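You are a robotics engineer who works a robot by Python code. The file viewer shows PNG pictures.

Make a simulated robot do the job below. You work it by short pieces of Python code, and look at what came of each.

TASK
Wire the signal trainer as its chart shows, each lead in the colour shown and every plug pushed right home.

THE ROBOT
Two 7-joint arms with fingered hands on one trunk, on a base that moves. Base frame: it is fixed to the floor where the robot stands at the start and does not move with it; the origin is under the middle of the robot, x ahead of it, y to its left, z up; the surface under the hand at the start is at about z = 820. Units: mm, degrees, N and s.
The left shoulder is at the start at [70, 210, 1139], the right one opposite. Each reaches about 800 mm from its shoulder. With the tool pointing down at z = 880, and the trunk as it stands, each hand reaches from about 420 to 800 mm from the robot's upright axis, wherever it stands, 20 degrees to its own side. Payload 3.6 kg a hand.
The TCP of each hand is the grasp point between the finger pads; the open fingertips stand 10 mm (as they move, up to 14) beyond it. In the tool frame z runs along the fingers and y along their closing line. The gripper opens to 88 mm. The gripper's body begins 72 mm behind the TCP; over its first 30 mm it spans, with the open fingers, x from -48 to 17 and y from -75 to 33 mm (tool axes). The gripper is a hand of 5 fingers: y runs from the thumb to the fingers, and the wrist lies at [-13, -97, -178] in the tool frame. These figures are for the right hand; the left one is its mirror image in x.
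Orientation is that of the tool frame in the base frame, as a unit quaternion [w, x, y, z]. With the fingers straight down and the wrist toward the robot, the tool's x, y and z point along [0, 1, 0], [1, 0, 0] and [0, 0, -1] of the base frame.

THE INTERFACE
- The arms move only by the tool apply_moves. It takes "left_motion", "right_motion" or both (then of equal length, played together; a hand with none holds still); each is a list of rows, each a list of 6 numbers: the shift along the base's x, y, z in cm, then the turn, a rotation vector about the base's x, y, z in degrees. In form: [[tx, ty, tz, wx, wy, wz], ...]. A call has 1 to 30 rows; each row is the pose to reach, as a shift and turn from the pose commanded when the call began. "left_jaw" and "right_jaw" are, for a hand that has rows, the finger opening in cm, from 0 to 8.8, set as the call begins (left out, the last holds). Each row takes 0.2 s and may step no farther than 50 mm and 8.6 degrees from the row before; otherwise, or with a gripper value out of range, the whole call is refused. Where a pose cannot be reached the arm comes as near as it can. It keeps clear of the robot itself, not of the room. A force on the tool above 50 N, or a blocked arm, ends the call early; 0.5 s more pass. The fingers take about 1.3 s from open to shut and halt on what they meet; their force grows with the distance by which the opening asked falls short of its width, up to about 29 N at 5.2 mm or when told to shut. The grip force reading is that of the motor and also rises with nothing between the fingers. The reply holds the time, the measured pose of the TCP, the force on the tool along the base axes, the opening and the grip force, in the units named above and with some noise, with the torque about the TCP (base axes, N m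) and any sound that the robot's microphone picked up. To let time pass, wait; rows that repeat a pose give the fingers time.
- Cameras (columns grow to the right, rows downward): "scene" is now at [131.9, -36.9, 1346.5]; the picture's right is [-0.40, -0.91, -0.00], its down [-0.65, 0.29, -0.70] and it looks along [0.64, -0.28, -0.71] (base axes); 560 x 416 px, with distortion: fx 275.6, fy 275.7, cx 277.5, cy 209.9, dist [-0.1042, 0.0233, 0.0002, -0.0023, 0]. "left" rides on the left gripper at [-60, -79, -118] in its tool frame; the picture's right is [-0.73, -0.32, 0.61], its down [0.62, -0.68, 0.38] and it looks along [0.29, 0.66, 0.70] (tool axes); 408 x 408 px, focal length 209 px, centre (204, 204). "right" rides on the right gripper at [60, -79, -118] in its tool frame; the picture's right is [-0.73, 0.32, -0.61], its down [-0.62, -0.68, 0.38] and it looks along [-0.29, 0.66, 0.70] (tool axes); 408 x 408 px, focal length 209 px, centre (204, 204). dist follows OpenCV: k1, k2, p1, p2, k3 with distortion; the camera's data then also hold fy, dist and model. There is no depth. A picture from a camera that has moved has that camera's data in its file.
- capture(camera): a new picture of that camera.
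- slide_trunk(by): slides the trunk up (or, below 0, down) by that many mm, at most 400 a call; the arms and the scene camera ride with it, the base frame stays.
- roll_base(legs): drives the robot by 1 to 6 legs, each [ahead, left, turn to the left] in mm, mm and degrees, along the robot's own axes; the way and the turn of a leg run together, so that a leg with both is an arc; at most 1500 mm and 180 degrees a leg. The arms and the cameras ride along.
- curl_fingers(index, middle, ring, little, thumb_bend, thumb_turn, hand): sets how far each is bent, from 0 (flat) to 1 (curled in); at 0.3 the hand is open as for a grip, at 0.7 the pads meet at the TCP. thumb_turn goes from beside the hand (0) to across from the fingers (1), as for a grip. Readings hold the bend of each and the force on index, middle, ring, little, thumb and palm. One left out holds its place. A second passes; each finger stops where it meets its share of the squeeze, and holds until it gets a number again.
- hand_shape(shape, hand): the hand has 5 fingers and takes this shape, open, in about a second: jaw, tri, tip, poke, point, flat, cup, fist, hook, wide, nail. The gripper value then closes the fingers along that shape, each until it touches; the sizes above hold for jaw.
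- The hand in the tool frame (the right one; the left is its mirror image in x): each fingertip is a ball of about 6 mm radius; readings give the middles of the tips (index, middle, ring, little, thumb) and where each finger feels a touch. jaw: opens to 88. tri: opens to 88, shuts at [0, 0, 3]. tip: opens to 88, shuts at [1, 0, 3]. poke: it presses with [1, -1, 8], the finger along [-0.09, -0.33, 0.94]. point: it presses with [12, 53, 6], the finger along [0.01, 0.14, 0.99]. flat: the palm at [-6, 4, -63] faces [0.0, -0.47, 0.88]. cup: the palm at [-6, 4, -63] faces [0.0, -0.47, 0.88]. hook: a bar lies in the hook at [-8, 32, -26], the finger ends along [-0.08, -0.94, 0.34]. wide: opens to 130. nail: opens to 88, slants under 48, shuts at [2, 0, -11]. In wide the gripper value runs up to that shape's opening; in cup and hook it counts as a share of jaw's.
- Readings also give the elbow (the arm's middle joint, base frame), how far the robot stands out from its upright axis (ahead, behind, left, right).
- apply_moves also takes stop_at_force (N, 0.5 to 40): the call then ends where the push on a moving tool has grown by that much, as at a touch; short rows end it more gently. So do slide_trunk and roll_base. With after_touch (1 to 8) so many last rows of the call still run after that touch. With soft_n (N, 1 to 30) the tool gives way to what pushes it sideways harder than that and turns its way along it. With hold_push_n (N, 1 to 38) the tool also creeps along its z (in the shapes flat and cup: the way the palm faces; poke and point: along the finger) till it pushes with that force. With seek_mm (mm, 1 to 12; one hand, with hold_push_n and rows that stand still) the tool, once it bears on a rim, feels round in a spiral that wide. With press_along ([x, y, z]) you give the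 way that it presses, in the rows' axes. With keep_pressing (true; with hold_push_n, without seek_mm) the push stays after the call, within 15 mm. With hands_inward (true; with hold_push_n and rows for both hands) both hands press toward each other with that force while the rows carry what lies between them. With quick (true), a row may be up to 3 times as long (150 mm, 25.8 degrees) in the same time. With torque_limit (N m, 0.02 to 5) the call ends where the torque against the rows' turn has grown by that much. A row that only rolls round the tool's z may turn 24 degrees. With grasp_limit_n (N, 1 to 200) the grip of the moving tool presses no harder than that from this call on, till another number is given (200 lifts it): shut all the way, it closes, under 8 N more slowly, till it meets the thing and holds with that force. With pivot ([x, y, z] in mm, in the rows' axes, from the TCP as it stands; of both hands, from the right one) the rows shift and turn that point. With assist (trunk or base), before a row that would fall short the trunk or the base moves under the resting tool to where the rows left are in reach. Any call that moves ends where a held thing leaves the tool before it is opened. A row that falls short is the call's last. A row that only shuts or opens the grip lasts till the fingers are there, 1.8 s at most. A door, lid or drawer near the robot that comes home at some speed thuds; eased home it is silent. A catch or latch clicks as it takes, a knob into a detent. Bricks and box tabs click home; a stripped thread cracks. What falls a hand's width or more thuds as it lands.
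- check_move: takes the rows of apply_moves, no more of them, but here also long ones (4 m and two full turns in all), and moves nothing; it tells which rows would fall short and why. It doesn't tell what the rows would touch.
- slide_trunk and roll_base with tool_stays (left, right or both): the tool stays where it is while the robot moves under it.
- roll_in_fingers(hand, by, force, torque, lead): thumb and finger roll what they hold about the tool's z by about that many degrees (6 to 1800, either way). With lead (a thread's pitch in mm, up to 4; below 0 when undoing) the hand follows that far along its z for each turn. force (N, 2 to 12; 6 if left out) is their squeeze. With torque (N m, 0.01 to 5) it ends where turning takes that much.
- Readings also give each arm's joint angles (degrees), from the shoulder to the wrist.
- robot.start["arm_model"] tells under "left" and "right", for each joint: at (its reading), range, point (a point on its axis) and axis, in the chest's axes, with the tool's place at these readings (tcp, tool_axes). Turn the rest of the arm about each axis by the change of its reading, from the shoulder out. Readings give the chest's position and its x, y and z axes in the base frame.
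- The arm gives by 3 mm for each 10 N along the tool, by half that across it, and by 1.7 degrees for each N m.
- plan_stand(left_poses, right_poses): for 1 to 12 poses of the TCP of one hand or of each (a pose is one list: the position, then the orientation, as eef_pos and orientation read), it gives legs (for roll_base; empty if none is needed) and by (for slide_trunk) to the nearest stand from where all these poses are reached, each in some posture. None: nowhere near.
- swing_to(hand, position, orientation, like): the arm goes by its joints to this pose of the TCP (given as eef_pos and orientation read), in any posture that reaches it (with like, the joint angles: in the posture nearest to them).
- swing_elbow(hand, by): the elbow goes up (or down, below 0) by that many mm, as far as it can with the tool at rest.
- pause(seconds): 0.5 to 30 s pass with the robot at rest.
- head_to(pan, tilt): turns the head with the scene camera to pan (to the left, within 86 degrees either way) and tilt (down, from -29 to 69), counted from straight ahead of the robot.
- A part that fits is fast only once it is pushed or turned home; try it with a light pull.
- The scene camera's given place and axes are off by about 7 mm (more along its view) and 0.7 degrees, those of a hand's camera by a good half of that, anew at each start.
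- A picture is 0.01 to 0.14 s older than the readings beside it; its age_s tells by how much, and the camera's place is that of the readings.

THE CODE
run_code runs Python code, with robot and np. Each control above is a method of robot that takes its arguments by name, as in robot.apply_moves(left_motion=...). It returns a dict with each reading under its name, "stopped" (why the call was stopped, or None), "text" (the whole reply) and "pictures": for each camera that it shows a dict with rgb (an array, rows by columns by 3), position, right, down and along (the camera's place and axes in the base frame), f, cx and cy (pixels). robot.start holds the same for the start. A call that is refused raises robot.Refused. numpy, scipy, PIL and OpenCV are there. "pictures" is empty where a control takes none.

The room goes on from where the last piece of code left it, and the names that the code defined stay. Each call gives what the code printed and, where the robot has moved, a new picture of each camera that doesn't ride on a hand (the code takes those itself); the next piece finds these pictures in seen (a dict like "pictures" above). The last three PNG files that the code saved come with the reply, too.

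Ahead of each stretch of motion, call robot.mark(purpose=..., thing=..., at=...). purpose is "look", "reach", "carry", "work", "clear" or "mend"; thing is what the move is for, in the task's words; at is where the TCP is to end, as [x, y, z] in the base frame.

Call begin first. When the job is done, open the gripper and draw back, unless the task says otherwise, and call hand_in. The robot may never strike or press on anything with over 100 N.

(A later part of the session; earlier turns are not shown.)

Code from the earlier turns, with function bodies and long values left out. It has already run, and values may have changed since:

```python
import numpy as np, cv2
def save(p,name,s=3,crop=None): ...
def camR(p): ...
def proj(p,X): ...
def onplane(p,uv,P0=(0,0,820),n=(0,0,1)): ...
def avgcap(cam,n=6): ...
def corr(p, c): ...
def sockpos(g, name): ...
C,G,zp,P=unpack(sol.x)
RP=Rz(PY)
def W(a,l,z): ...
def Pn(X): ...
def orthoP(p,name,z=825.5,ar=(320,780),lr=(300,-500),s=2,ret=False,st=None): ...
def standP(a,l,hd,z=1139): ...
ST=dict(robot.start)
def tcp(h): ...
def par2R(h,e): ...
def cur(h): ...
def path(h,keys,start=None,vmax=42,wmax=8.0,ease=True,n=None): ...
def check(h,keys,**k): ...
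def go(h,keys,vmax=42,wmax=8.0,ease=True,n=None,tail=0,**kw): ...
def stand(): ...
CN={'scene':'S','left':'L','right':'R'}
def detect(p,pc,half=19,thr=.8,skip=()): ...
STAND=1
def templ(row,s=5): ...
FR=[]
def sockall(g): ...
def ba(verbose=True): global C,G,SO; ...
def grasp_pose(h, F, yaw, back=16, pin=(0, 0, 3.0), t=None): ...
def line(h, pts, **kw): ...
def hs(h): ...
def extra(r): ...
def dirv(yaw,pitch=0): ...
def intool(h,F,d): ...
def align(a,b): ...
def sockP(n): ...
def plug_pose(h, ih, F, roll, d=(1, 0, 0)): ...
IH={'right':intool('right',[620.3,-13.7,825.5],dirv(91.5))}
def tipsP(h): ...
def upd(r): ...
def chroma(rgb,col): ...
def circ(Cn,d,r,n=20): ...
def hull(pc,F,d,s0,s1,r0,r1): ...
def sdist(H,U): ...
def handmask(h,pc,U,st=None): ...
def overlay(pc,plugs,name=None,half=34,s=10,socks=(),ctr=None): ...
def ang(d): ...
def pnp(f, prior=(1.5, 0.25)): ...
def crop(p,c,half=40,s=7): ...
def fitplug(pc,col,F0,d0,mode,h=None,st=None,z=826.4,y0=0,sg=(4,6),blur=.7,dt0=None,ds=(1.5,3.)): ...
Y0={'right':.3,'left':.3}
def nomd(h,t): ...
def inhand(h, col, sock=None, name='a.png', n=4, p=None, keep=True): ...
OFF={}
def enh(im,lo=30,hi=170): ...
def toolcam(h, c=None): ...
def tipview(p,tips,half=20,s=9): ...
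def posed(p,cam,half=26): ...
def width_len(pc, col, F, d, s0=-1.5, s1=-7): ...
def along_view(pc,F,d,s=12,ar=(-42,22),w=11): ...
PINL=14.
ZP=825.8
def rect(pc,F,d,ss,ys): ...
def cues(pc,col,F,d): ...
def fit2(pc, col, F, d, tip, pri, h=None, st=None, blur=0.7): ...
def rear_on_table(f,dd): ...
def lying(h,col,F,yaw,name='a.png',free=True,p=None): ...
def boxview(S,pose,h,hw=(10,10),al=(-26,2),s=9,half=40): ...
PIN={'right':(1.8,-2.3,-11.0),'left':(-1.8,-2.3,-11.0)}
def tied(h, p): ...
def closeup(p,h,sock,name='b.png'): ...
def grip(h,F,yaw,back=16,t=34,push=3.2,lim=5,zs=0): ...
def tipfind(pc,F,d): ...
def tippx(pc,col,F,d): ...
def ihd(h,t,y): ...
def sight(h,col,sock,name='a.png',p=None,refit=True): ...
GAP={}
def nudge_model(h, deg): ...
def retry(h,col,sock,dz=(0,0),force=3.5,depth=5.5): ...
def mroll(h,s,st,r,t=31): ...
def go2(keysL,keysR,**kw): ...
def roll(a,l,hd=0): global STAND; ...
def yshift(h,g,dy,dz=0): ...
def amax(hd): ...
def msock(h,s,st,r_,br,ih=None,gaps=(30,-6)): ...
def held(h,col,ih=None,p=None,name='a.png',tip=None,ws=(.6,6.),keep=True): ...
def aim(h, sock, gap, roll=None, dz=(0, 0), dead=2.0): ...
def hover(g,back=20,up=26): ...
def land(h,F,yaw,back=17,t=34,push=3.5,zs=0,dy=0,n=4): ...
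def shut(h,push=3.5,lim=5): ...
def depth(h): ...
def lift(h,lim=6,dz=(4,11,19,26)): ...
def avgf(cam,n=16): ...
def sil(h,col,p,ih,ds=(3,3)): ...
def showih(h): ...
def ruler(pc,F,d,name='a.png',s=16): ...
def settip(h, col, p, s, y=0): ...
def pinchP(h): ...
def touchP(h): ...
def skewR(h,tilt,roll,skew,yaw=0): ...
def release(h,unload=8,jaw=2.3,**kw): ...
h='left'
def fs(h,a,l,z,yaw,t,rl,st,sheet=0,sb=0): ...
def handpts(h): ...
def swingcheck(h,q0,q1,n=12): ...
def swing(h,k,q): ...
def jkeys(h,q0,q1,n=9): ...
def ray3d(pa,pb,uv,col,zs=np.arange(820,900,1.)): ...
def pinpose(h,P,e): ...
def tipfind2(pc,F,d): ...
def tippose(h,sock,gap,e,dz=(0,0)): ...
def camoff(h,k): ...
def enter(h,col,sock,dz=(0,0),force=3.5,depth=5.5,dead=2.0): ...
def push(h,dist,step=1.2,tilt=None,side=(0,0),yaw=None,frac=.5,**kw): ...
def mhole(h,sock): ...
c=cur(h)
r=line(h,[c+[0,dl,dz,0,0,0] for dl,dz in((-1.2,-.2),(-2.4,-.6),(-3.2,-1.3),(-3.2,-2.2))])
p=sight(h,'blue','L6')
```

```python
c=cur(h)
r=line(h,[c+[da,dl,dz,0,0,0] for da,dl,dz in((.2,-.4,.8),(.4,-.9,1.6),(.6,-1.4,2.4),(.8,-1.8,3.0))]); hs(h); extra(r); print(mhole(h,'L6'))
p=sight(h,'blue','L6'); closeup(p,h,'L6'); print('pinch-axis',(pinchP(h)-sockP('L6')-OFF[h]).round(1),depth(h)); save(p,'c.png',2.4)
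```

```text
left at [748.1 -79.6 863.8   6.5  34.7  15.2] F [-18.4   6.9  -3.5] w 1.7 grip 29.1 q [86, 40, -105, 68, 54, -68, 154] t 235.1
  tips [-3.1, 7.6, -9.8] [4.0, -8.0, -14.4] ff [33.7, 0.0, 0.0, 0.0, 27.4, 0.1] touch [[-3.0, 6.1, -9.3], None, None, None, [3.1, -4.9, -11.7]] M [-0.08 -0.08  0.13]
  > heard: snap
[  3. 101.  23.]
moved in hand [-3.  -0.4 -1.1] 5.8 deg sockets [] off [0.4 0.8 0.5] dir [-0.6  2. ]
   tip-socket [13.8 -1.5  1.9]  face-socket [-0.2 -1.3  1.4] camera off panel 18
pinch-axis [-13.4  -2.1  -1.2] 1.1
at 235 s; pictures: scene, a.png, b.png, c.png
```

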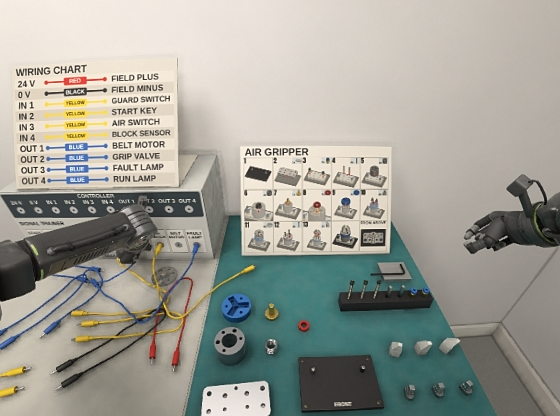

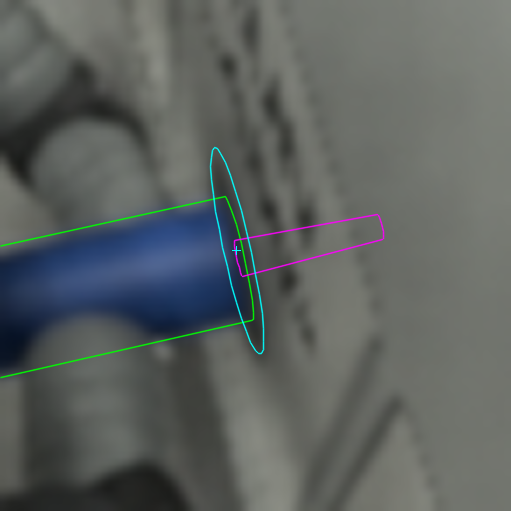

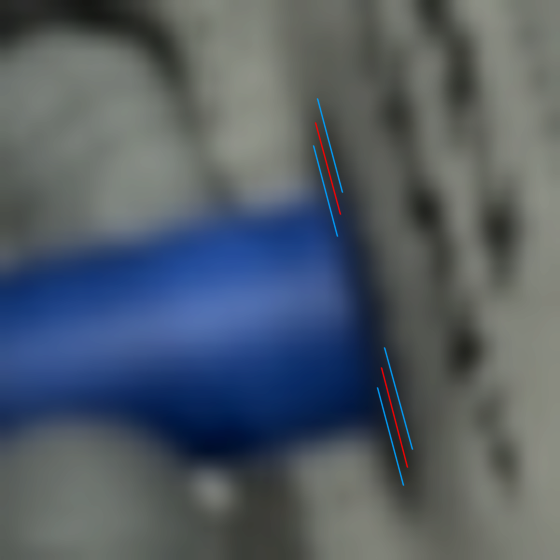

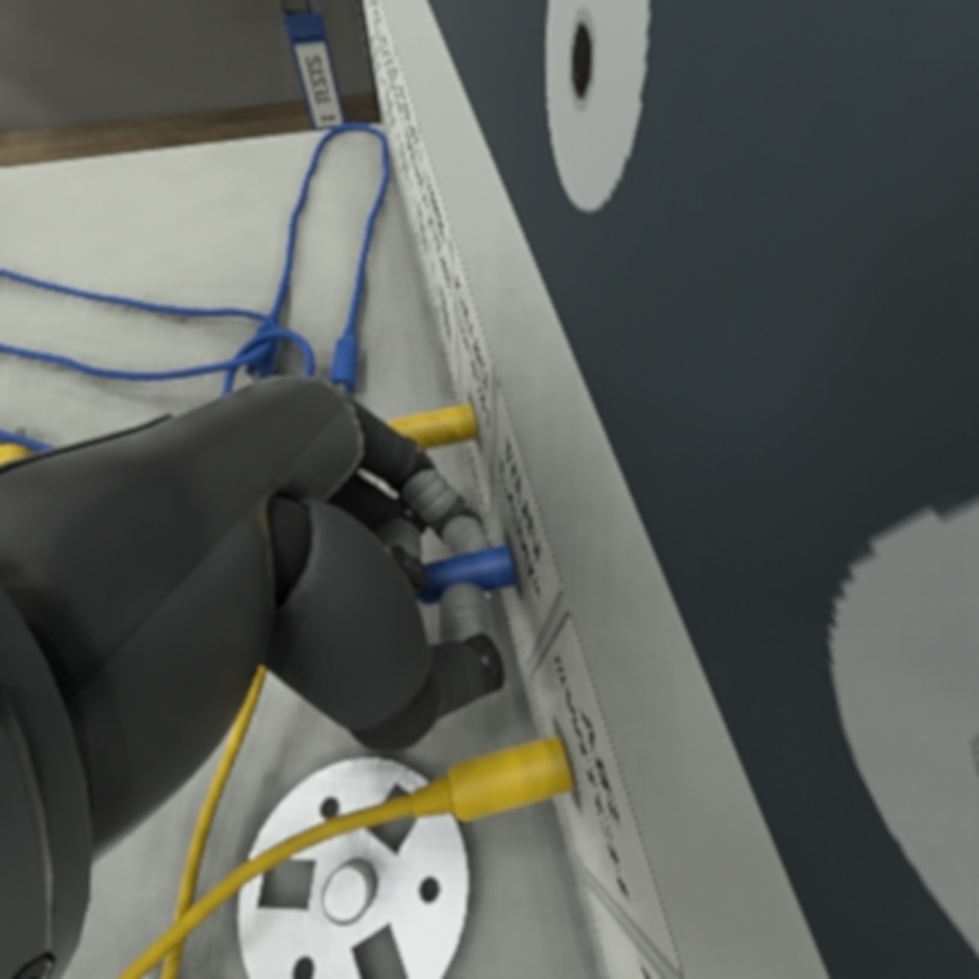

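```python
def release(h,jaw=2.3,then=None,**kw):
    c=cur(h); R=RP.T@par2R(h,c[3:]); up=-R[:,2]; up[0]=0; up/=np.linalg.norm(up); f=Pn(ST[h+'_contact_force']); un=f*np.array([.5,.5,.5])
    robot.mark(purpose='clear',thing='plug in its socket',at=list(W(*(c[:3]+30*up-[30,0,0]))))
    if np.linalg.norm(f)>4: r=line(h,[c+np.r_[un*u,0,0,0] for u in(.4,.8,1)]); extra(r); c=cur(h)
    pts=[c-[.4,0,0,0,0,0]]*2+[np.r_[c[:3]+up*u-[b,0,0],c[3:]] for u,b in((3,1.5),(10,5),(20,12),(32,24))]
    if then is not None: X=path(h,then,start=pts[-1]); pts+=list(X)[:24]
    r=line(h,pts,jaw=jaw); extra(r); return r
st=stand()
for k in ([640,-60,980,-5,35,25],[600,-40,1040,-20,35,25],[560,-60,1040,-45,34,15]): m,q=fs(h,*k,st,1); print(round(m),q.round())
r=release(h,then=[[670,-60,950,0,35,20],[600,-50,1030,-30,35,20]])
ps=avgcap('scene',6); pcs=posed(ps,'S'); orthoP(pcs,'a.png',ZP,(400,770),(270,-300),2)
p=avgcap(h,4); save(p,'b.png',2.4)
```

```text
16 [ 124.   64. -131.  102.   72.  -62.  146.]
14 [ 138.   75. -133.  105.   82.  -66.  119.]
14 [143.  -8. 133. 114.  91.  49. 141.]
left at [746.1 -78.7 863.1   5.9  34.8  15. ] F [2.3 4.2 0.1] w 0.8 grip 29.0 q [86, 42, -105, 70, 53, -68, 155] t 236.1
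left at [ 598.8  -50.7 1031.   -29.8   35.    19.8] F [-0.3  0.1  0.2] w 23.2 grip 0.0 q [104, 80, -94, 108, 74, -70, 108] t 240.8
at 241 s; pictures: scene, a.png, b.png
```

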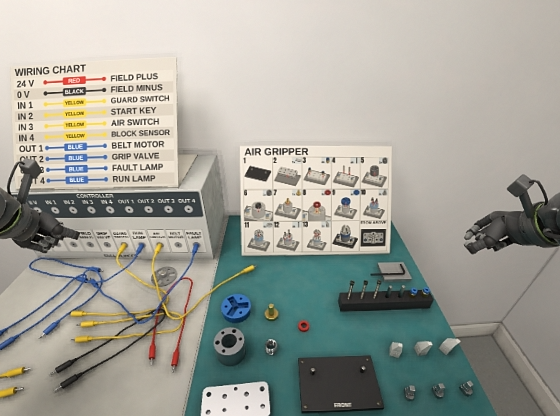

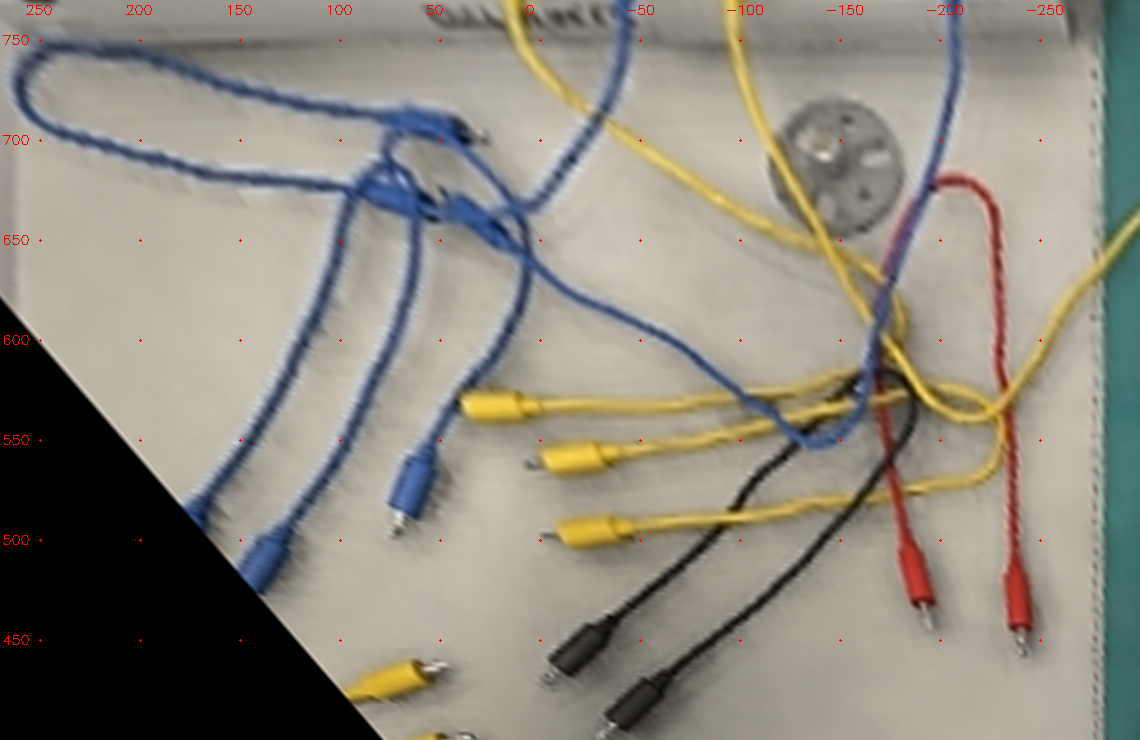

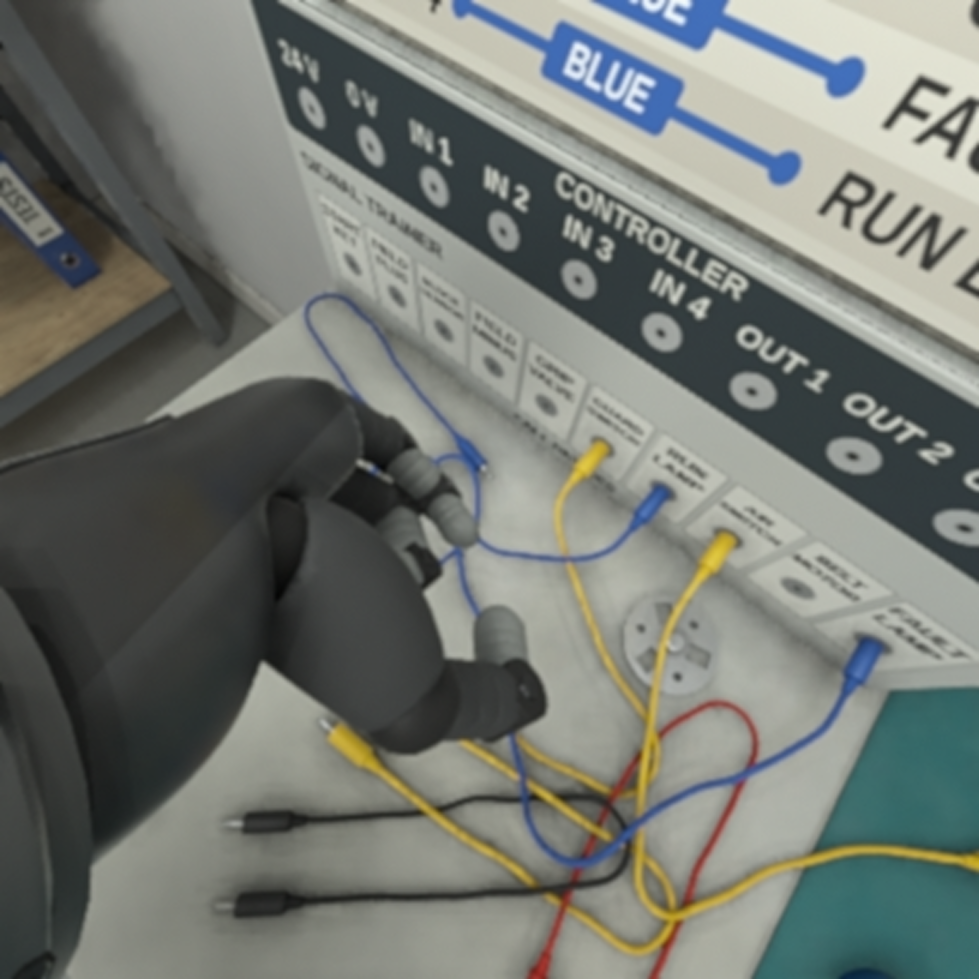

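```python
pc=corr(p,C['L'])
for uv in[(220,342)]: print('bench foot',Pn(np.ravel(onplane(pc,np.array(uv)/2.4,0))).round())
BL=(-150,-100,-50,0,50,100,150,200,250)
print(BL)
def tab(name,h,k,sheet=0,zt=1134,hd=0): print(name,[round(min(fs(h,*kk,standP(64 if hd==0 else 40,l,hd,zt),sheet)[0] for kk in k)) for l in BL])
for t in(34,30):
    tab('C2 t%d'%t,'right',[[490,136,z,150,t,0] for z in(818,860)])
    tab('C2 t%d z1200'%t,'right',[[490,136,z,150,t,0] for z in(818,860)],zt=1200)
    tab('C2 t%d z1060'%t,'right',[[490,136,z,150,t,0] for z in(818,860)],zt=1060)
tab('K2','right',[[417,-42,z,130,33,0] for z in(818,860)])
tab('F2','right',[[505,-25,z,98,33,0] for z in(818,860)])
tab('G2','left',[[396,64,z,-77,33,0] for z in(818,860)])
tab('A2','left',[[671,64,z,-105,33,0] for z in(818,860)])
for hh in('right','left'):
  for s in('L8','L4','L3','L2','L1','L0'):
    tab(hh+' '+s+' r15',hh,[[aa,sockP(s)[1],864,0,33,15] for aa in(705,748)])
for s in('L3','L2','L1','L0'): tab('right '+s+' r40','right',[[aa,sockP(s)[1],864,0,33,40] for aa in(705,748)])
```

```text
bench foot [ 820. 1103.    0.]
(-150, -100, -50, 0, 50, 100, 150, 200, 250)
C2 t34 [-2, 6, 6, 6, 5, 2, -1, -3, -4]
C2 t34 z1200 [-6, 4, 5, 7, 6, 5, 0, -2, -1]
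C2 t34 z1060 [3, 7, 9, 7, 5, 2, -1, -4, -5]
C2 t30 [-3, 4, 7, 6, 4, 2, 0, -3, -3]
C2 t30 z1200 [-6, 2, 5, 5, 6, 3, 0, -2, -2]
C2 t30 z1060 [6, 10, 10, 9, 6, 3, 0, -5, -5]
K2 [25, 20, 17, 15, 15, -4, -2, 1, 3]
F2 [6, 6, 10, 16, 17, 18, 20, 24, 7]
G2 [-5, -8, -9, -7, -3, 2, 5, 4, 3]
A2 [9, 7, 12, 24, 36, 44, 37, 28, 18]
right L8 r15 [13, 13, 14, 15, 15, 18, 19, 23, 25]
right L4 r15 [-99, -99, -99, 6, 13, 13, 14, 15, 15]
right L3 r15 [-99, -99, -99, -99, 6, 13, 13, 14, 15]
right L2 r15 [-99, -99, -99, -99, -99, 6, 13, 13, 14]
right L1 r15 [-99, -99, -99, -99, -99, -99, 6, 13, 13]
right L0 r15 [-99, -99, -99, -99, -99, -99, -99, 6, 13]
left L8 r15 [2, -99, -99, -99, -99, -99, -99, -99, -99]
left L4 r15 [14, 14, 12, 12, 2, -99, -99, -99, -99]
left L3 r15 [15, 14, 14, 12, 12, 2, -99, -99, -99]
left L2 r15 [17, 15, 14, 14, 12, 12, 2, -99, -99]
left L1 r15 [18, 17, 15, 14, 14, 12, 12, 2, -99]
left L0 r15 [22, 18, 17, 15, 14, 14, 12, 12, 2]
right L3 r40 [-99, -99, -99, 15, 24, 26, 26, 27, 28]
right L2 r40 [-99, -99, -99, -99, 15, 24, 26, 26, 27]
right L1 r40 [-99, -99, -99, -99, -99, 15, 24, 26, 26]
right L0 r40 [-99, -99, -99, -99, -99, -99, 15, 24, 26]
at 241 s; pictures: none, as the robot has not moved
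```

```python
robot.mark(purpose='reach',thing='blue lead for BELT MOTOR',at=list(W(490,136,820)))
r=roll(64,-30,0)
ps=avgcap('scene',8); pcs=posed(ps,'S'); orthoP(pcs,'a.png',ZP,(340,770),(290,-300),1.9)
orthoP(pcs,'b.png',ZP,(430,740),(230,-60),3.4)
```

```text
base [  65.7  -30.4 1135.2] -0.3
left at [ 602.   346.9 1031.4  -30.    35.    19.9] F [-0.2 -0.4 -0.2] w 23.2 grip 0.0 q [104, 80, -94, 108, 74, -70, 108] t 243.4
right at [ 560.1 -382.3 1038.9   54.6   34.2    9.8] F [0.4 0.9 0.2] w 22.9 grip 0.0 q [125, 87, -114, 117, -100, 61, -98] t 243.4
at 243 s; pictures: scene, a.png, b.png
```

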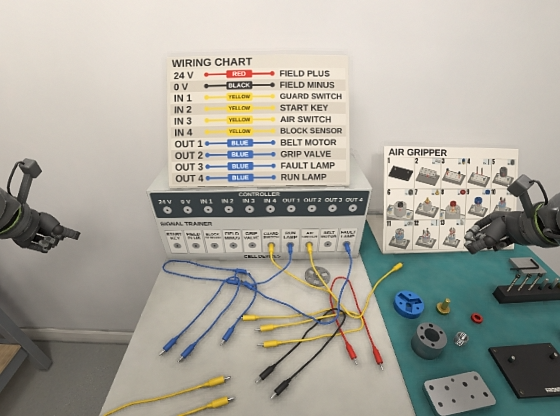

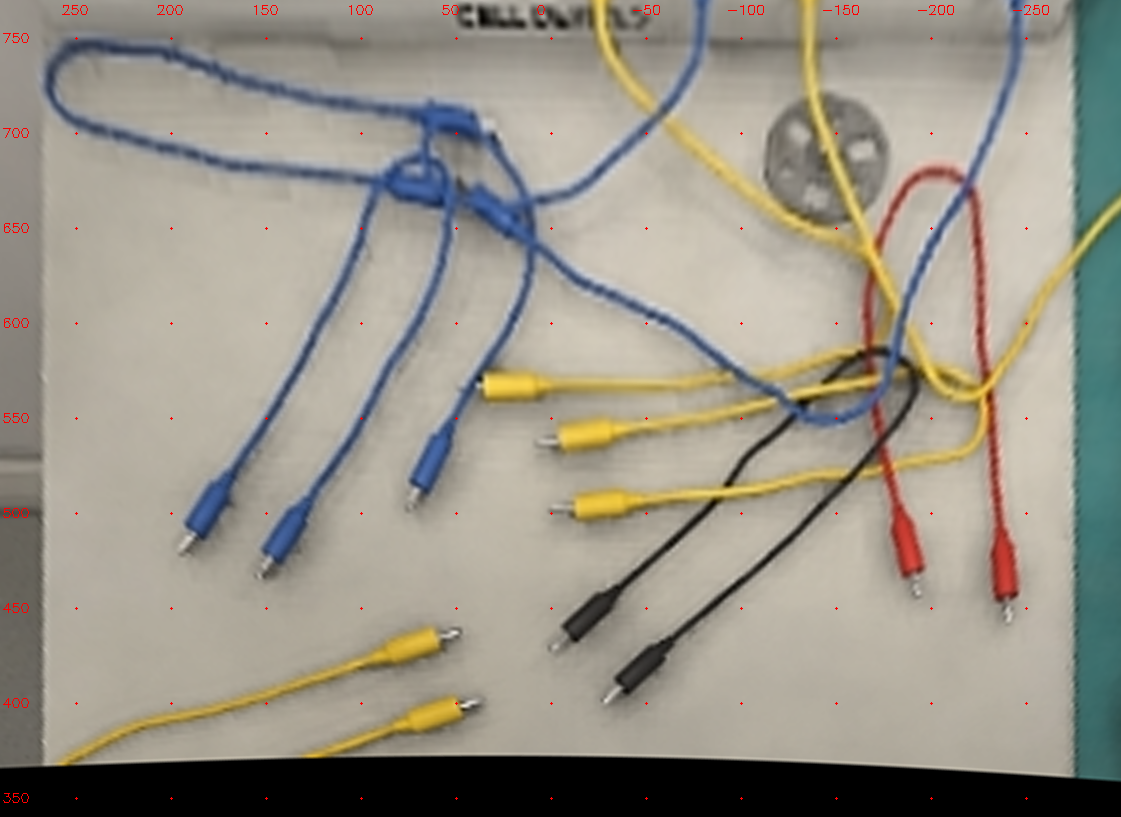

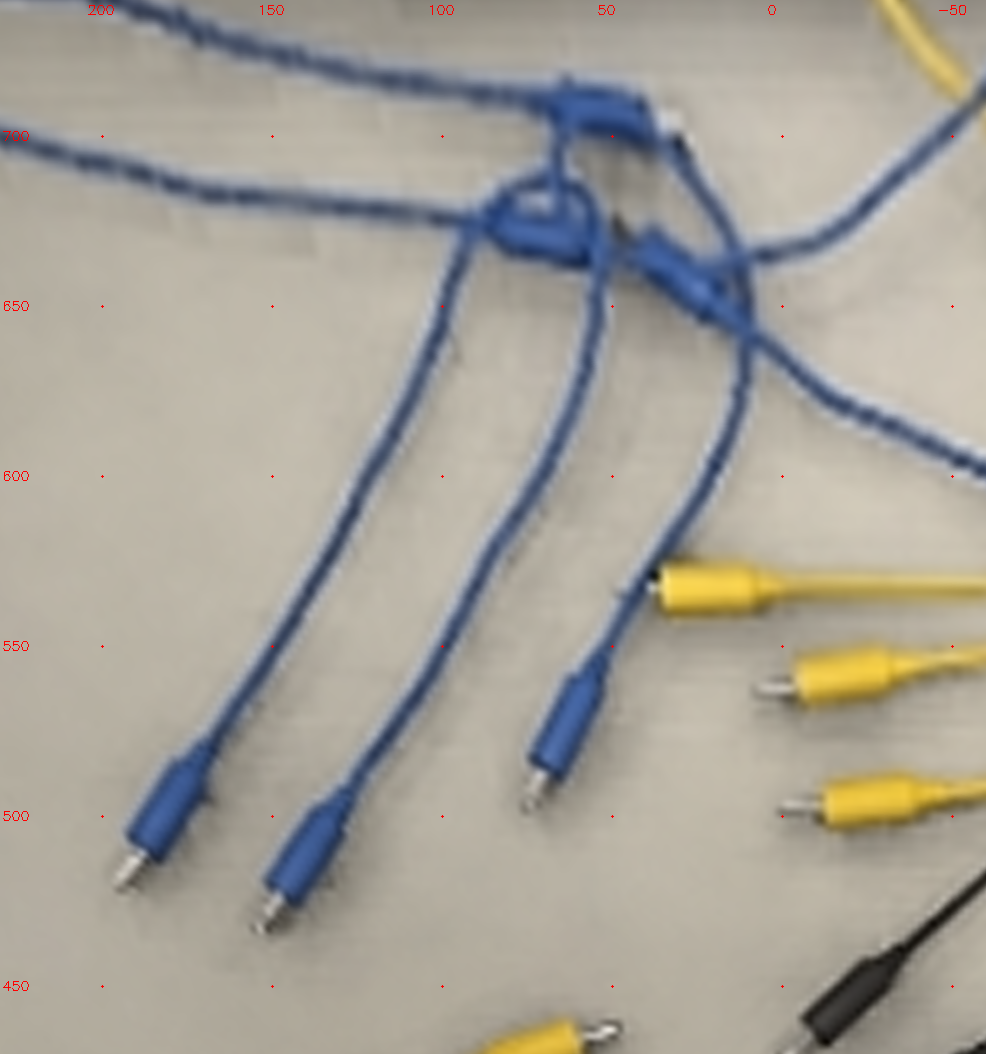

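```python
h='right'; st=stand(); F=np.array([477.,146]); yaw=147
g=grasp_pose(h,[F[0],F[1],828.6],yaw-3,back=18.5,pin=PIN[h],t=33); hv=hover(g,20,42)
def qtab(h,ks,sheet=0):
    for k in ks: m,q=fs(h,*k,stand(),sheet); print(np.round(k),round(m),None if q is None else q.round())
pre=plug_pose(h,(np.array(PIN[h])+18.5*ihd(h,32,0),ihd(h,32,0)),sockP('L8')-[25,0,0],15)
qtab(h,[g,hv,[520,60,930,120,33,0],[540,-40,950,90,33,3],[580,-120,950,55,33,8],[640,-170,920,15,33,13],pre])
keys=[[540,-120,1000,85,34,5],[520,70,930,128,33,0],hv]
r=check(h,keys)
m,q1=fs(h,*hv,st,0); swingcheck(h,ST['right_joint angles'],q1,7)
```

```text
[490. 140. 818. 144.  33.   0.] 12 [  68.   11.  -93.   83.  -91.   36. -160.]
[506. 128. 860. 144.  33.   0.] 11 [  68.   13.  -85.   85.  -91.   44. -161.]
[520  60 930 120  33   0] 35 [  98.   26. -110.  109. -114.   27. -100.]
[540 -40 950  90  33   3] 20 [ 115.   35. -126.  124. -136.   37.  -51.]
[ 580 -120  950   55   33    8] 20 [ 115.   39. -125.  124. -131.   59.  -31.]
[ 640 -170  920   15   33   13] 13 [ 114.   26. -131.  106. -116.   68.   -3.]
[ 714. -176.  863.   -0.   32.   15.] 15 [ 102.   15. -131.   77. -107.   66.   -5.]
16 rows: every row is in reach
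right fingertips at the last pose, as now bent (base frame): [[538.0, -2.0, 871.0], [537.0, -34.0, 891.0], [544.0, -47.0, 889.0], [550.0, -57.0, 888.0], [511.0, -25.0, 872.0]]
0.00 [ 558. -380. 1042.] [55. 34. 10.] min z 1031 (4) max a 605
0.17 [ 589. -330. 1023.] [68. 26.  7.] min z 1014 (0) max a 645
0.33 [ 612. -260.  992.] [84. 20.  7.] min z 983 (0) max a 672
0.50 [ 618. -173.  952.] [100.  19.   8.] min z 943 (0) max a 678
0.67 [602. -76. 911.] [116.  21.   8.] min z 902 (0) max a 674
0.83 [563.  26. 877.] [132.  26.   6.] min z 868 (0) max a 647
1.00 [506. 127. 860.] [144.  33.   0.] min z 851 (0) max a 597
at 243 s; pictures: scene
```

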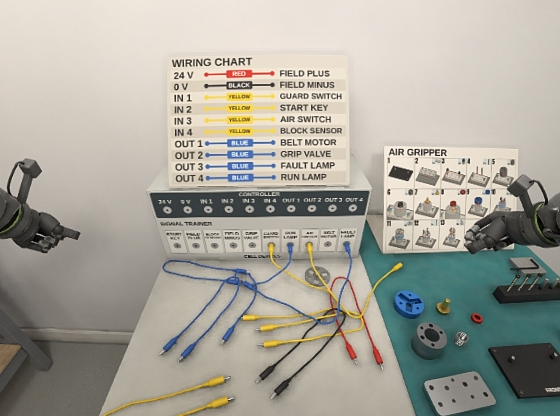

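```python
back_=[[520,70,900,122,33,0],[540,-30,920,90,33,3],[580,-120,925,55,33,8],[640,-170,905,15,33,13],pre]
r=check(h,keys+[g]+back_+[pre+[36,0,0,0,0,0]])
if 'every row' in r['text']:
    r=go(h,keys,jaw=2.1)
    p=avgcap(h,4); F1,y1=lying(h,'blue',F,yaw,p=p,free=False); save(p,'b.png',2.4)
```

```text
37 rows: every row is in reach
right fingertips at the last pose, as now bent (base frame): [[667.0, -387.0, 869.0], [648.0, -366.0, 894.0], [635.0, -359.0, 893.0], [624.0, -355.0, 893.0], [676.0, -354.0, 879.0]]
right at [506.4 130.  860.4 144.1  32.9   0. ] F [-0.   1.6 -0.1] w 22.0 grip 0.0 q [84, 12, -105, 86, -72, 28, -164] t 248.2
flat fit [478.3 146.7 825.8] [146.2  -0. ] 0.053 -0.29
at 248 s; pictures: scene, a.png, b.png
```

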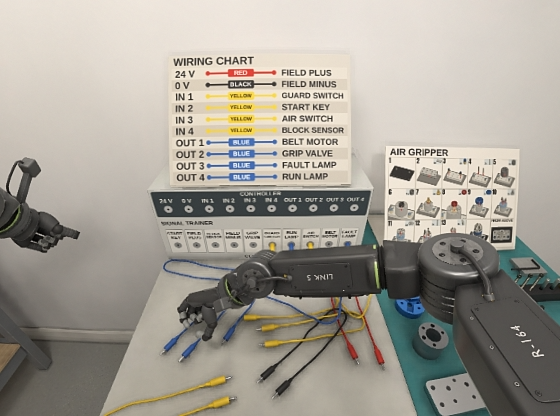

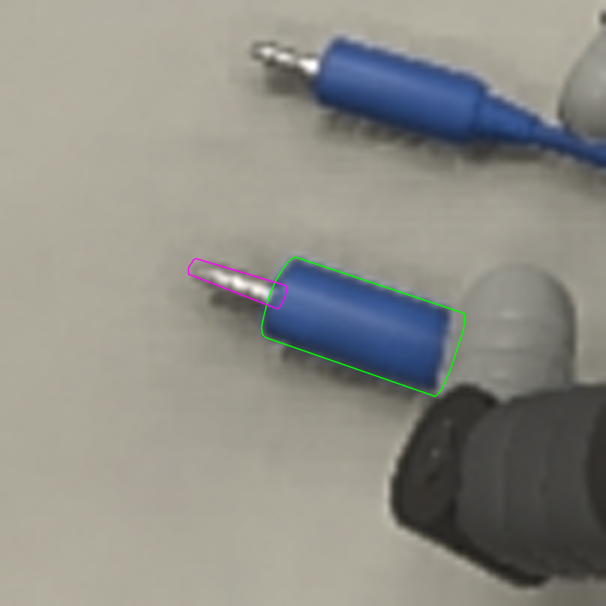

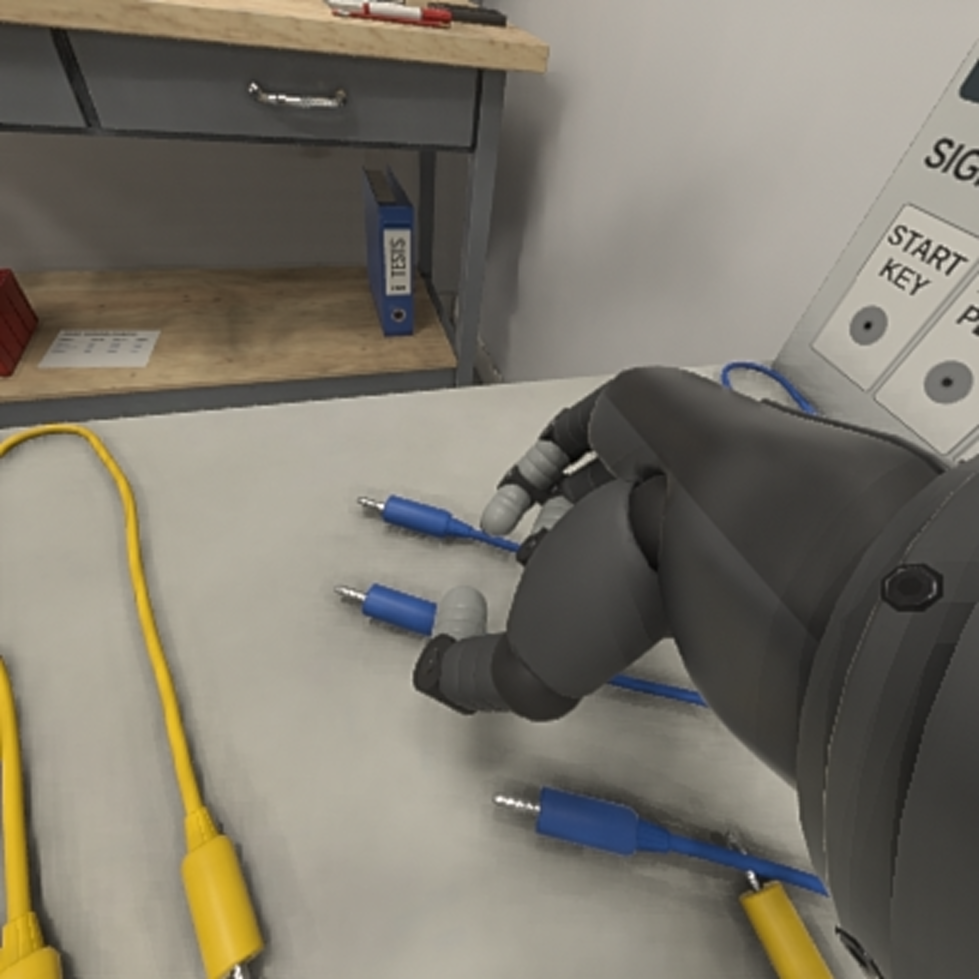

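```python
def land(h,F,yaw,back=18.5,t=33,push=3.5,zs=0,dy=0,n=3,skew=0,via=None):
    hy=yaw+skew*(1 if h=='left' else -1)
    T=np.array(ST[h+'_fingertips']); R=RP.T@par2R(h,[hy,t,0]); dh=(R@(T[4]-T[0]))[2]; rl=-np.degrees((dh-.8)/np.linalg.norm(T[4]-T[0])); rl=float(np.clip(rl,-4,4))
    pin=(T[0]+T[4])/2; pin[1]=pin[1]-1.8-dy; R=RP.T@par2R(h,[hy,t,rl])
    g=np.r_[np.array([F[0],F[1],828.0+zs])-back*dirv(yaw)-R@pin,hy,t,rl]; c=cur(h); dz=c[2]-g[2]
    mid=g+np.r_[(c[:2]-g[:2])*.12,min(13,dz*.6),0,0,0]
    if via is not None: mid=yshift(h,g,via[0],via[1])
    r=go(h,[mid,g],vmax=9,wmax=5)
    r=line(h,[cur(h)]*n,hold_push_n=push,press_along=[0,0,-1]); hs(h); tipsP(h)
    T=np.array(ST[h+'_fingertips']); c=cur(h); return max((c[:3]+Pn(par2R(h,c[3:])@T[i]))[2] for i in(0,4))
zb=land(h,F1,y1,skew=3)
if zb<828.6: shut(h); print(depth(h))
```

```text
right at [491.6 141.4 819.4 143.1  33.3  -0.2] F [ 0.3 -0.1 -0.7] w 22.0 grip 0.1 q [79, 9, -108, 84, -78, 23, -160] t 250.1
right at [491.3 140.5 816.3 143.1  33.3  -0.2] F [-0.5  0.5  3.1] w 22.1 grip 0.1 q [79, 9, -108, 84, -78, 23, -160] t 250.9
  tips [2.2, 17.3, -10.0] [2.6, -17.3, -10.9] ff [1.4, 0.1, 0.0, 0.1, 1.5, 0.0] touch [[-2.4, 13.3, -5.2], None, None, None, [-2.4, -19.6, -4.8]] M [-0.04 -0.02  0.  ]
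  ballsP [array([504.6, 152.1, 825.9]), array([484. , 124.3, 826.8])] touchP [array([503.2, 148.2, 819.4]), array([483.3, 122. , 818.9])]
right at [491.  139.9 816.  143.1  33.2  -0.3] F [0.5 0.1 2.5] w 7.6 grip 4.3 q [79, 9, -108, 84, -78, 23, -160] t 252.2
  tips [2.8, 7.2, -11.6] [3.5, -12.9, -12.2] ff [4.9, 0.0, 0.1, 0.0, 5.6, 0.0] touch [[1.6, 3.8, -9.4], None, None, None, [1.7, -9.8, -10.8]] M [0.01 0.04 0.02]
  ballsP [array([498.5, 143.2, 827.3]), array([486.2, 127.3, 828.1])] touchP [array([496.3, 140.6, 824.8]), array([488.7, 129.3, 825.9])]
2.3
at 252 s; pictures: scene
```

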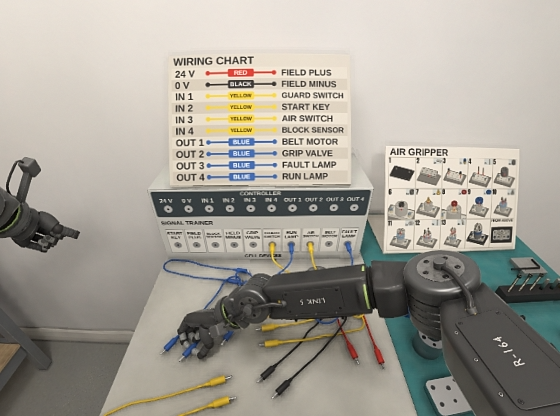

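```python
robot.mark(purpose='carry',thing='blue plug to BELT MOTOR',at=list(W(*pre[:3])))
def dmean(h,n=1): return depth(h)
lift(h,lim=6,dz=(4,11,18))
def meas(h,col,ih=None,p=None,name='a.png'):
    T=np.array(ST[h+'_fingertips']); pm=(T[0]+T[4])/2; p=p or avgcap(h,6); ih=ih or (pm+18.5*ihd(h,31,-2),ihd(h,31,-2))
    pc,F,d=sil(h,col,p,ih); s_=tipfind2(pc,F,d); print('tip reads %.1f'%s_,end='; '); settip(h,col,p,s_,0); pp,R=tcp(h); ruler(pc,pp+R@IH[h][0],R@IH[h][1],name); return p
p=meas(h,'blue')
```

```text
right at [492.1 139.5 834.1 143.1  33.2  -0.3] F [ 0.5 -0.4 -0.8] w 5.7 grip 2.9 q [81, 10, -108, 86, -79, 24, -158] t 253.5
  tips [3.0, 6.7, -10.1] [2.0, -12.9, -11.8] ff [3.1, 0.0, 0.0, 0.0, 3.1, 0.0] touch [[3.0, 3.2, -10.6], None, None, None, [1.4, -7.5, -10.4]] M [ 0.02 -0.03  0.01]
  shallow by 0.5
tip reads 14.9; in tool [17.8 -5.  -1.2] tilt 29.6 yaw -6.8 back 18.2 axis-pinch [-0.4  0.3  0.8] th 6.9
at 253 s; pictures: scene, a.png
```

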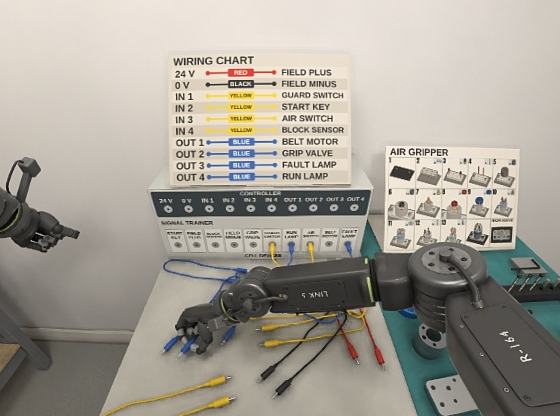

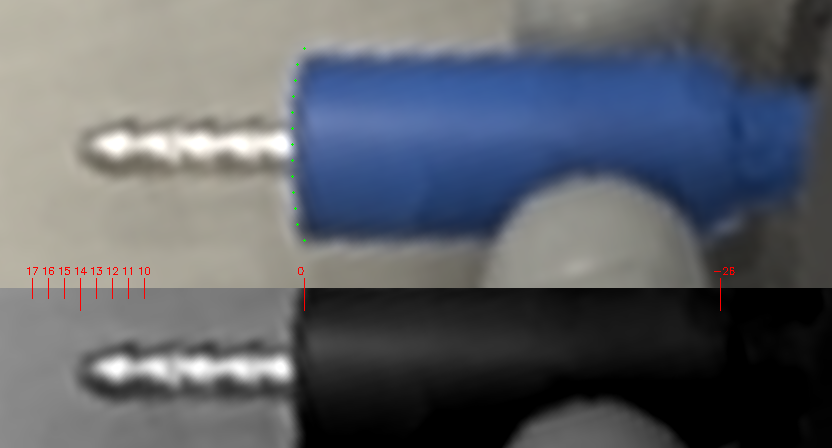

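```python
pre0=plug_pose(h,IH[h],sockP('L8')-[45,0,-3],15); print(pre0.round(1))
keys=[[505,105,875,130,33,0],[535,0,905,95,33,3],[580,-110,915,55,33,8],[645,-172,900,15,32,13],pre0]
r=check(h,keys+[pre0+[55,0,-3,0,5,0]])
if 'every row' in r['text']:
    r=go(h,keys,jaw=0,grasp_limit_n=19,vmax=34); hs(h); print(depth(h))
    p=meas(h,'blue',ih=IH[h]); save(p,'b.png',2.4)
```

```text
[ 693.3 -177.4  866.7   -7.    27.8   14.6]
22 rows: every row is in reach
right fingertips at the last pose, as now bent (base frame): [[666.0, -378.0, 871.0], [642.0, -364.0, 897.0], [628.0, -356.0, 896.0], [619.0, -351.0, 894.0], [671.0, -360.0, 877.0]]
right at [ 692.  -175.8  866.1   -7.    27.7   14.4] F [-0.8  0.8 -0.1] w 4.7 grip 8.9 q [100, 17, -124, 79, -105, 76, -4] t 258.4
  tips [3.0, 6.7, -10.1] [3.1, -11.9, -11.7] ff [9.1, 0.0, 0.0, 0.0, 9.0, 0.1] touch [[2.5, 4.2, -9.2], None, None, None, [3.8, -8.8, -10.8]] M [ 0.03  0.04 -0.02]
0.7
tip reads 13.6; in tool [18.7 -2.6 -1.8] tilt 28.6 yaw -1.0 back 18.0 axis-pinch [-0.2  0.3  0.5] th 9.3
at 259 s; pictures: scene, a.png, b.png
```

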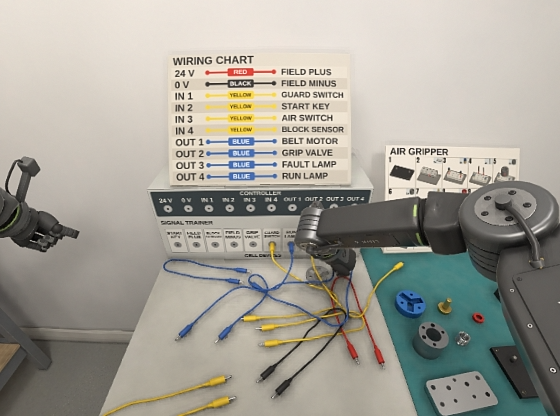

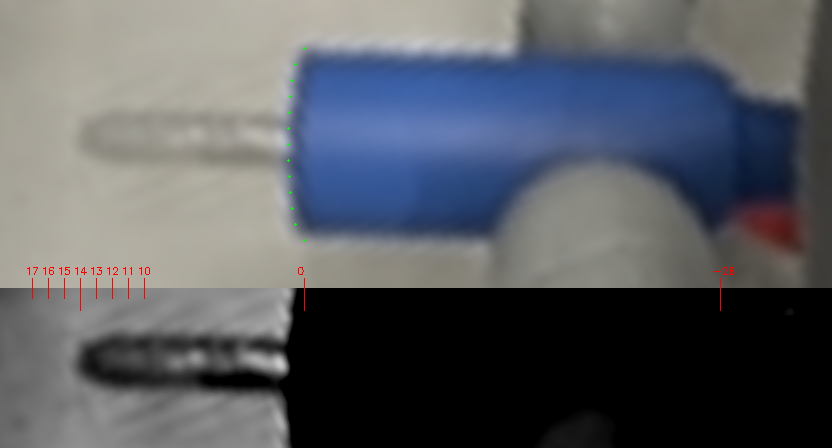

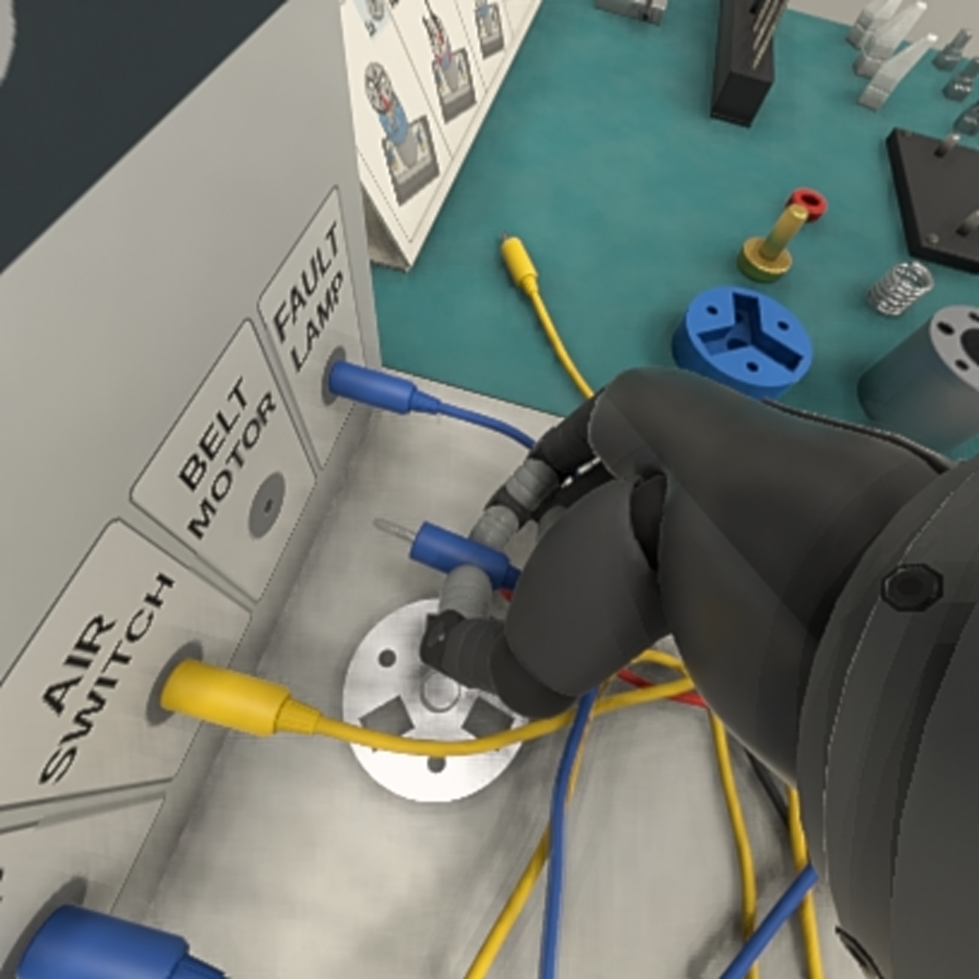

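```python
settip(h,'blue',p,14.0,-0.55)
_=sight(h,'blue','L8',p=p,refit=False,name=None)
def handfor(h,roll,tmin=29,skew=0):
    k=plug_pose(h,IH[h],[0,0,0],roll); e=k[3:].copy(); e[1]=max(e[1],min(tmin,e[1]+4)); e[0]+=skew*(1 if h=='left' else -1); return e
e=handfor(h,15,30); k=tippose(h,'L8',23,e); print(k.round(1),ang(par2R(h,e)@IH[h][1]),'camera off at 4 mm in',camoff(h,tippose(h,'L8',10,e)))
r=go(h,[k],vmax=9); hs(h)
p=sight(h,'blue','L8')
```

```text
in tool [18.7 -2.4 -1.8] tilt 27.6 yaw -0.2 back 18.1 axis-pinch [-0.4  0.3  0.7] th 9.0
sockets ['L8'] off [-0.3  0.8 -0.3] dir [-6.8  0.1]
   tip-socket [-31.9  -3.6   3. ]  face-socket [-45.8  -2.    3. ] camera off panel 63
[ 715.1 -175.3  862.    -0.2   30.    15. ] [-0.6  2.3] camera off at 4 mm in 32.13491731700151
right at [ 715.5 -177.1  861.8   -0.1   29.7   14.9] F [ 0.2 -0.   0. ] w 4.7 grip 8.6 q [99, 16, -126, 76, -108, 70, -9] t 261.0
  tips [4.7, 7.0, -9.6] [2.9, -12.1, -10.7] ff [7.7, 0.0, 0.0, 0.0, 7.8, 0.0] touch [[4.0, 3.1, -9.9], None, None, None, [1.8, -8.3, -10.0]] M [ 0.03 -0.    0.03]
moved in hand [-0.7  0.1  2.2] 5.0 deg sockets ['L8'] off [-0.3  0.8 -0.3] dir [ 0.8 -2.8]
   tip-socket [-8.1 -0.8 -3.7]  face-socket [-22.1  -1.   -3. ] camera off panel 50
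at 262 s; pictures: scene, a.png
```

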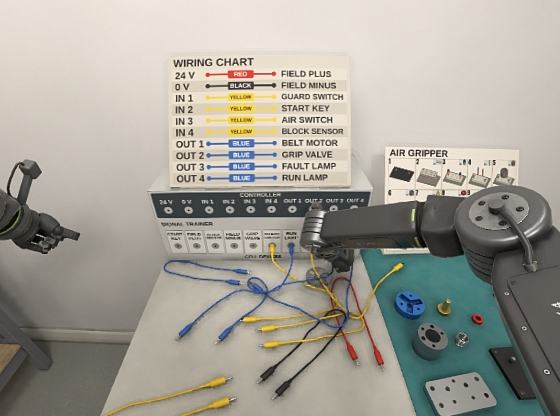

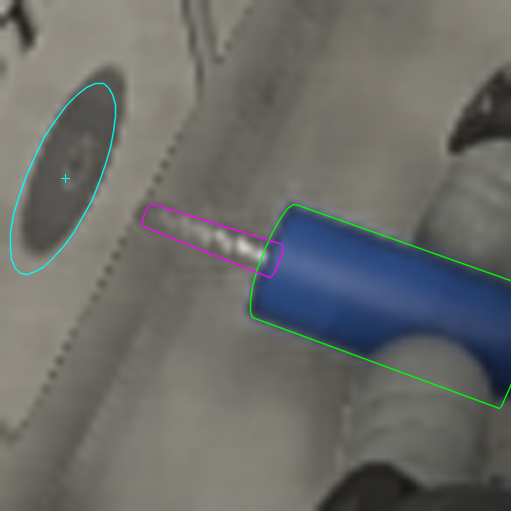

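```python
def sight(h,col,sock,name='a.png',p=None,refit=True):
    cam=CN[h]; new=p is None; p=p or avgcap(h,6); pt=tied(h,p); pc=corr(pt,C[cam]); pp,R=tcp(h); F,d=pp+R@IH[h][0],R@IH[h][1]
    det=detect(p,pc,half=24,thr=.88); off=np.zeros(3); f=dict(p={a:b for a,b in pt.items() if a!='rgb'},cam=cam,st=STAND,d=det)
    if len(det)>=2 or sock in det:
        if new and len(det)>1: FR.append(f)
        x,er=pnp(f); pf_=corr(pt,C[cam]+x); X=sockpos(G,sock); off=pc['position']+camR(pc).T@(camR(pf_)@(X-pf_['position']))-X
        OFF[h]=Pn(off)
    else: off=RP@OFF.get(h,np.zeros(3))
    if refit:
        F0,d0=F,d; y=R[:,1]; T=np.array(ST[h+'_fingertips']); pm=(T[0]+T[4])/2
        def pri(f,dd):
            ft,dt=R.T@(f-pp),R.T@dd; q=ft+((pm-ft)@dt)*dt
            return [(q[1]-pm[1]-Y0[h])/.05,np.degrees((dd-d0)@y)/.1]
        F,d,e=fit2(pc,col,F,d,None,pri,h=h); ch=np.degrees(np.arccos(min(1,d@d0))); print('moved in hand',(R.T@(F-F0)).round(1),'%.1f deg'%ch,end=' '); IH[h]=intool(h,Pn(F),Pn(d))
    print('sockets',list(det),'off',OFF[h].round(1),'dir',ang(d)); GAP[h]=Pn(F-off)-sockP(sock); print('   tip-socket',(Pn(F+PINL*d-off)-sockP(sock)).round(1),' face-socket',GAP[h].round(1),'camera off panel %.0f'%(sockP(sock)[0]-Pn(pc['position']-off)[0]))
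    if name: overlay(pc,[(F,d)],name,half=36,s=7,socks=[sockpos(G,sock)+off],ctr=proj(pc,F+2*d)[0])
    return p
_=meas(h,'blue',ih=IH[h],p=p,name='b.png')
_=sight(h,'blue','L8',p=p,refit=False)
```

```text
tip reads 15.7; in tool [19.1 -3.5 -1.2] tilt 26.1 yaw -4.2 back 17.7 axis-pinch [-0.5  0.3  1.1] th 5.9
sockets ['L8'] off [-0.5 -1.   0.2] dir [3.  4.5]
   tip-socket [-7.7  2.2 -0.1]  face-socket [-21.6   1.5  -1.2] camera off panel 50
at 262 s; pictures: b.png, a.png
```

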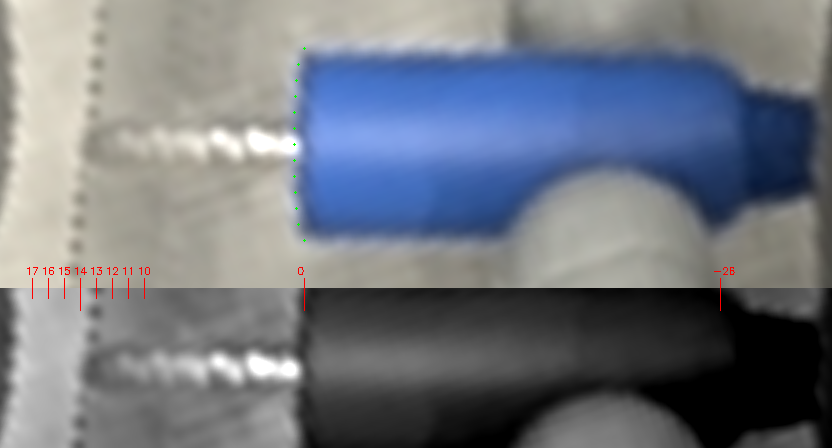

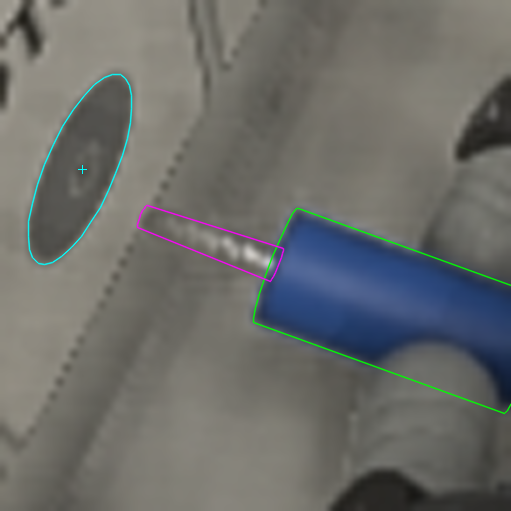

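```python
nudge_model(h,1.3); _=sight(h,'blue','L8',p=p,refit=False,name=None)
p=enter(h,'blue','L8',dead=4)
```

```text
sockets ['L8'] off [-0.5 -1.   0.2] dir [2.6 3.3]
   tip-socket [-7.6  2.  -0.8]  face-socket [-21.6   1.4  -1.6] camera off panel 50
right at [ 728.6 -176.9  863.6   -0.1   29.7   14.9] F [-2.2  0.3  0.5] w 4.7 grip 19.2 q [98, 15, -126, 72, -107, 69, -12] t 264.6
  tips [2.4, 6.5, -9.1] [2.9, -12.5, -11.7] ff [14.0, 0.0, 0.0, 0.1, 14.7, 0.0] touch [[3.0, 2.9, -10.7], None, None, None, [4.5, -8.0, -10.3]] M [-0.04 -0.02  0.03]
moved in hand [ 0.1 -0.5 -2. ] 2.2 deg sockets ['L8'] off [ 0.5 -0.5  0.3] dir [2.  5.4]
   tip-socket [3.6 1.4 3.2]  face-socket [-10.3   1.    1.9] camera off panel 38
pinch-axis [-28.4   0.6   0.1] depth -0.7
at 265 s; pictures: scene, a.png, b.png
```

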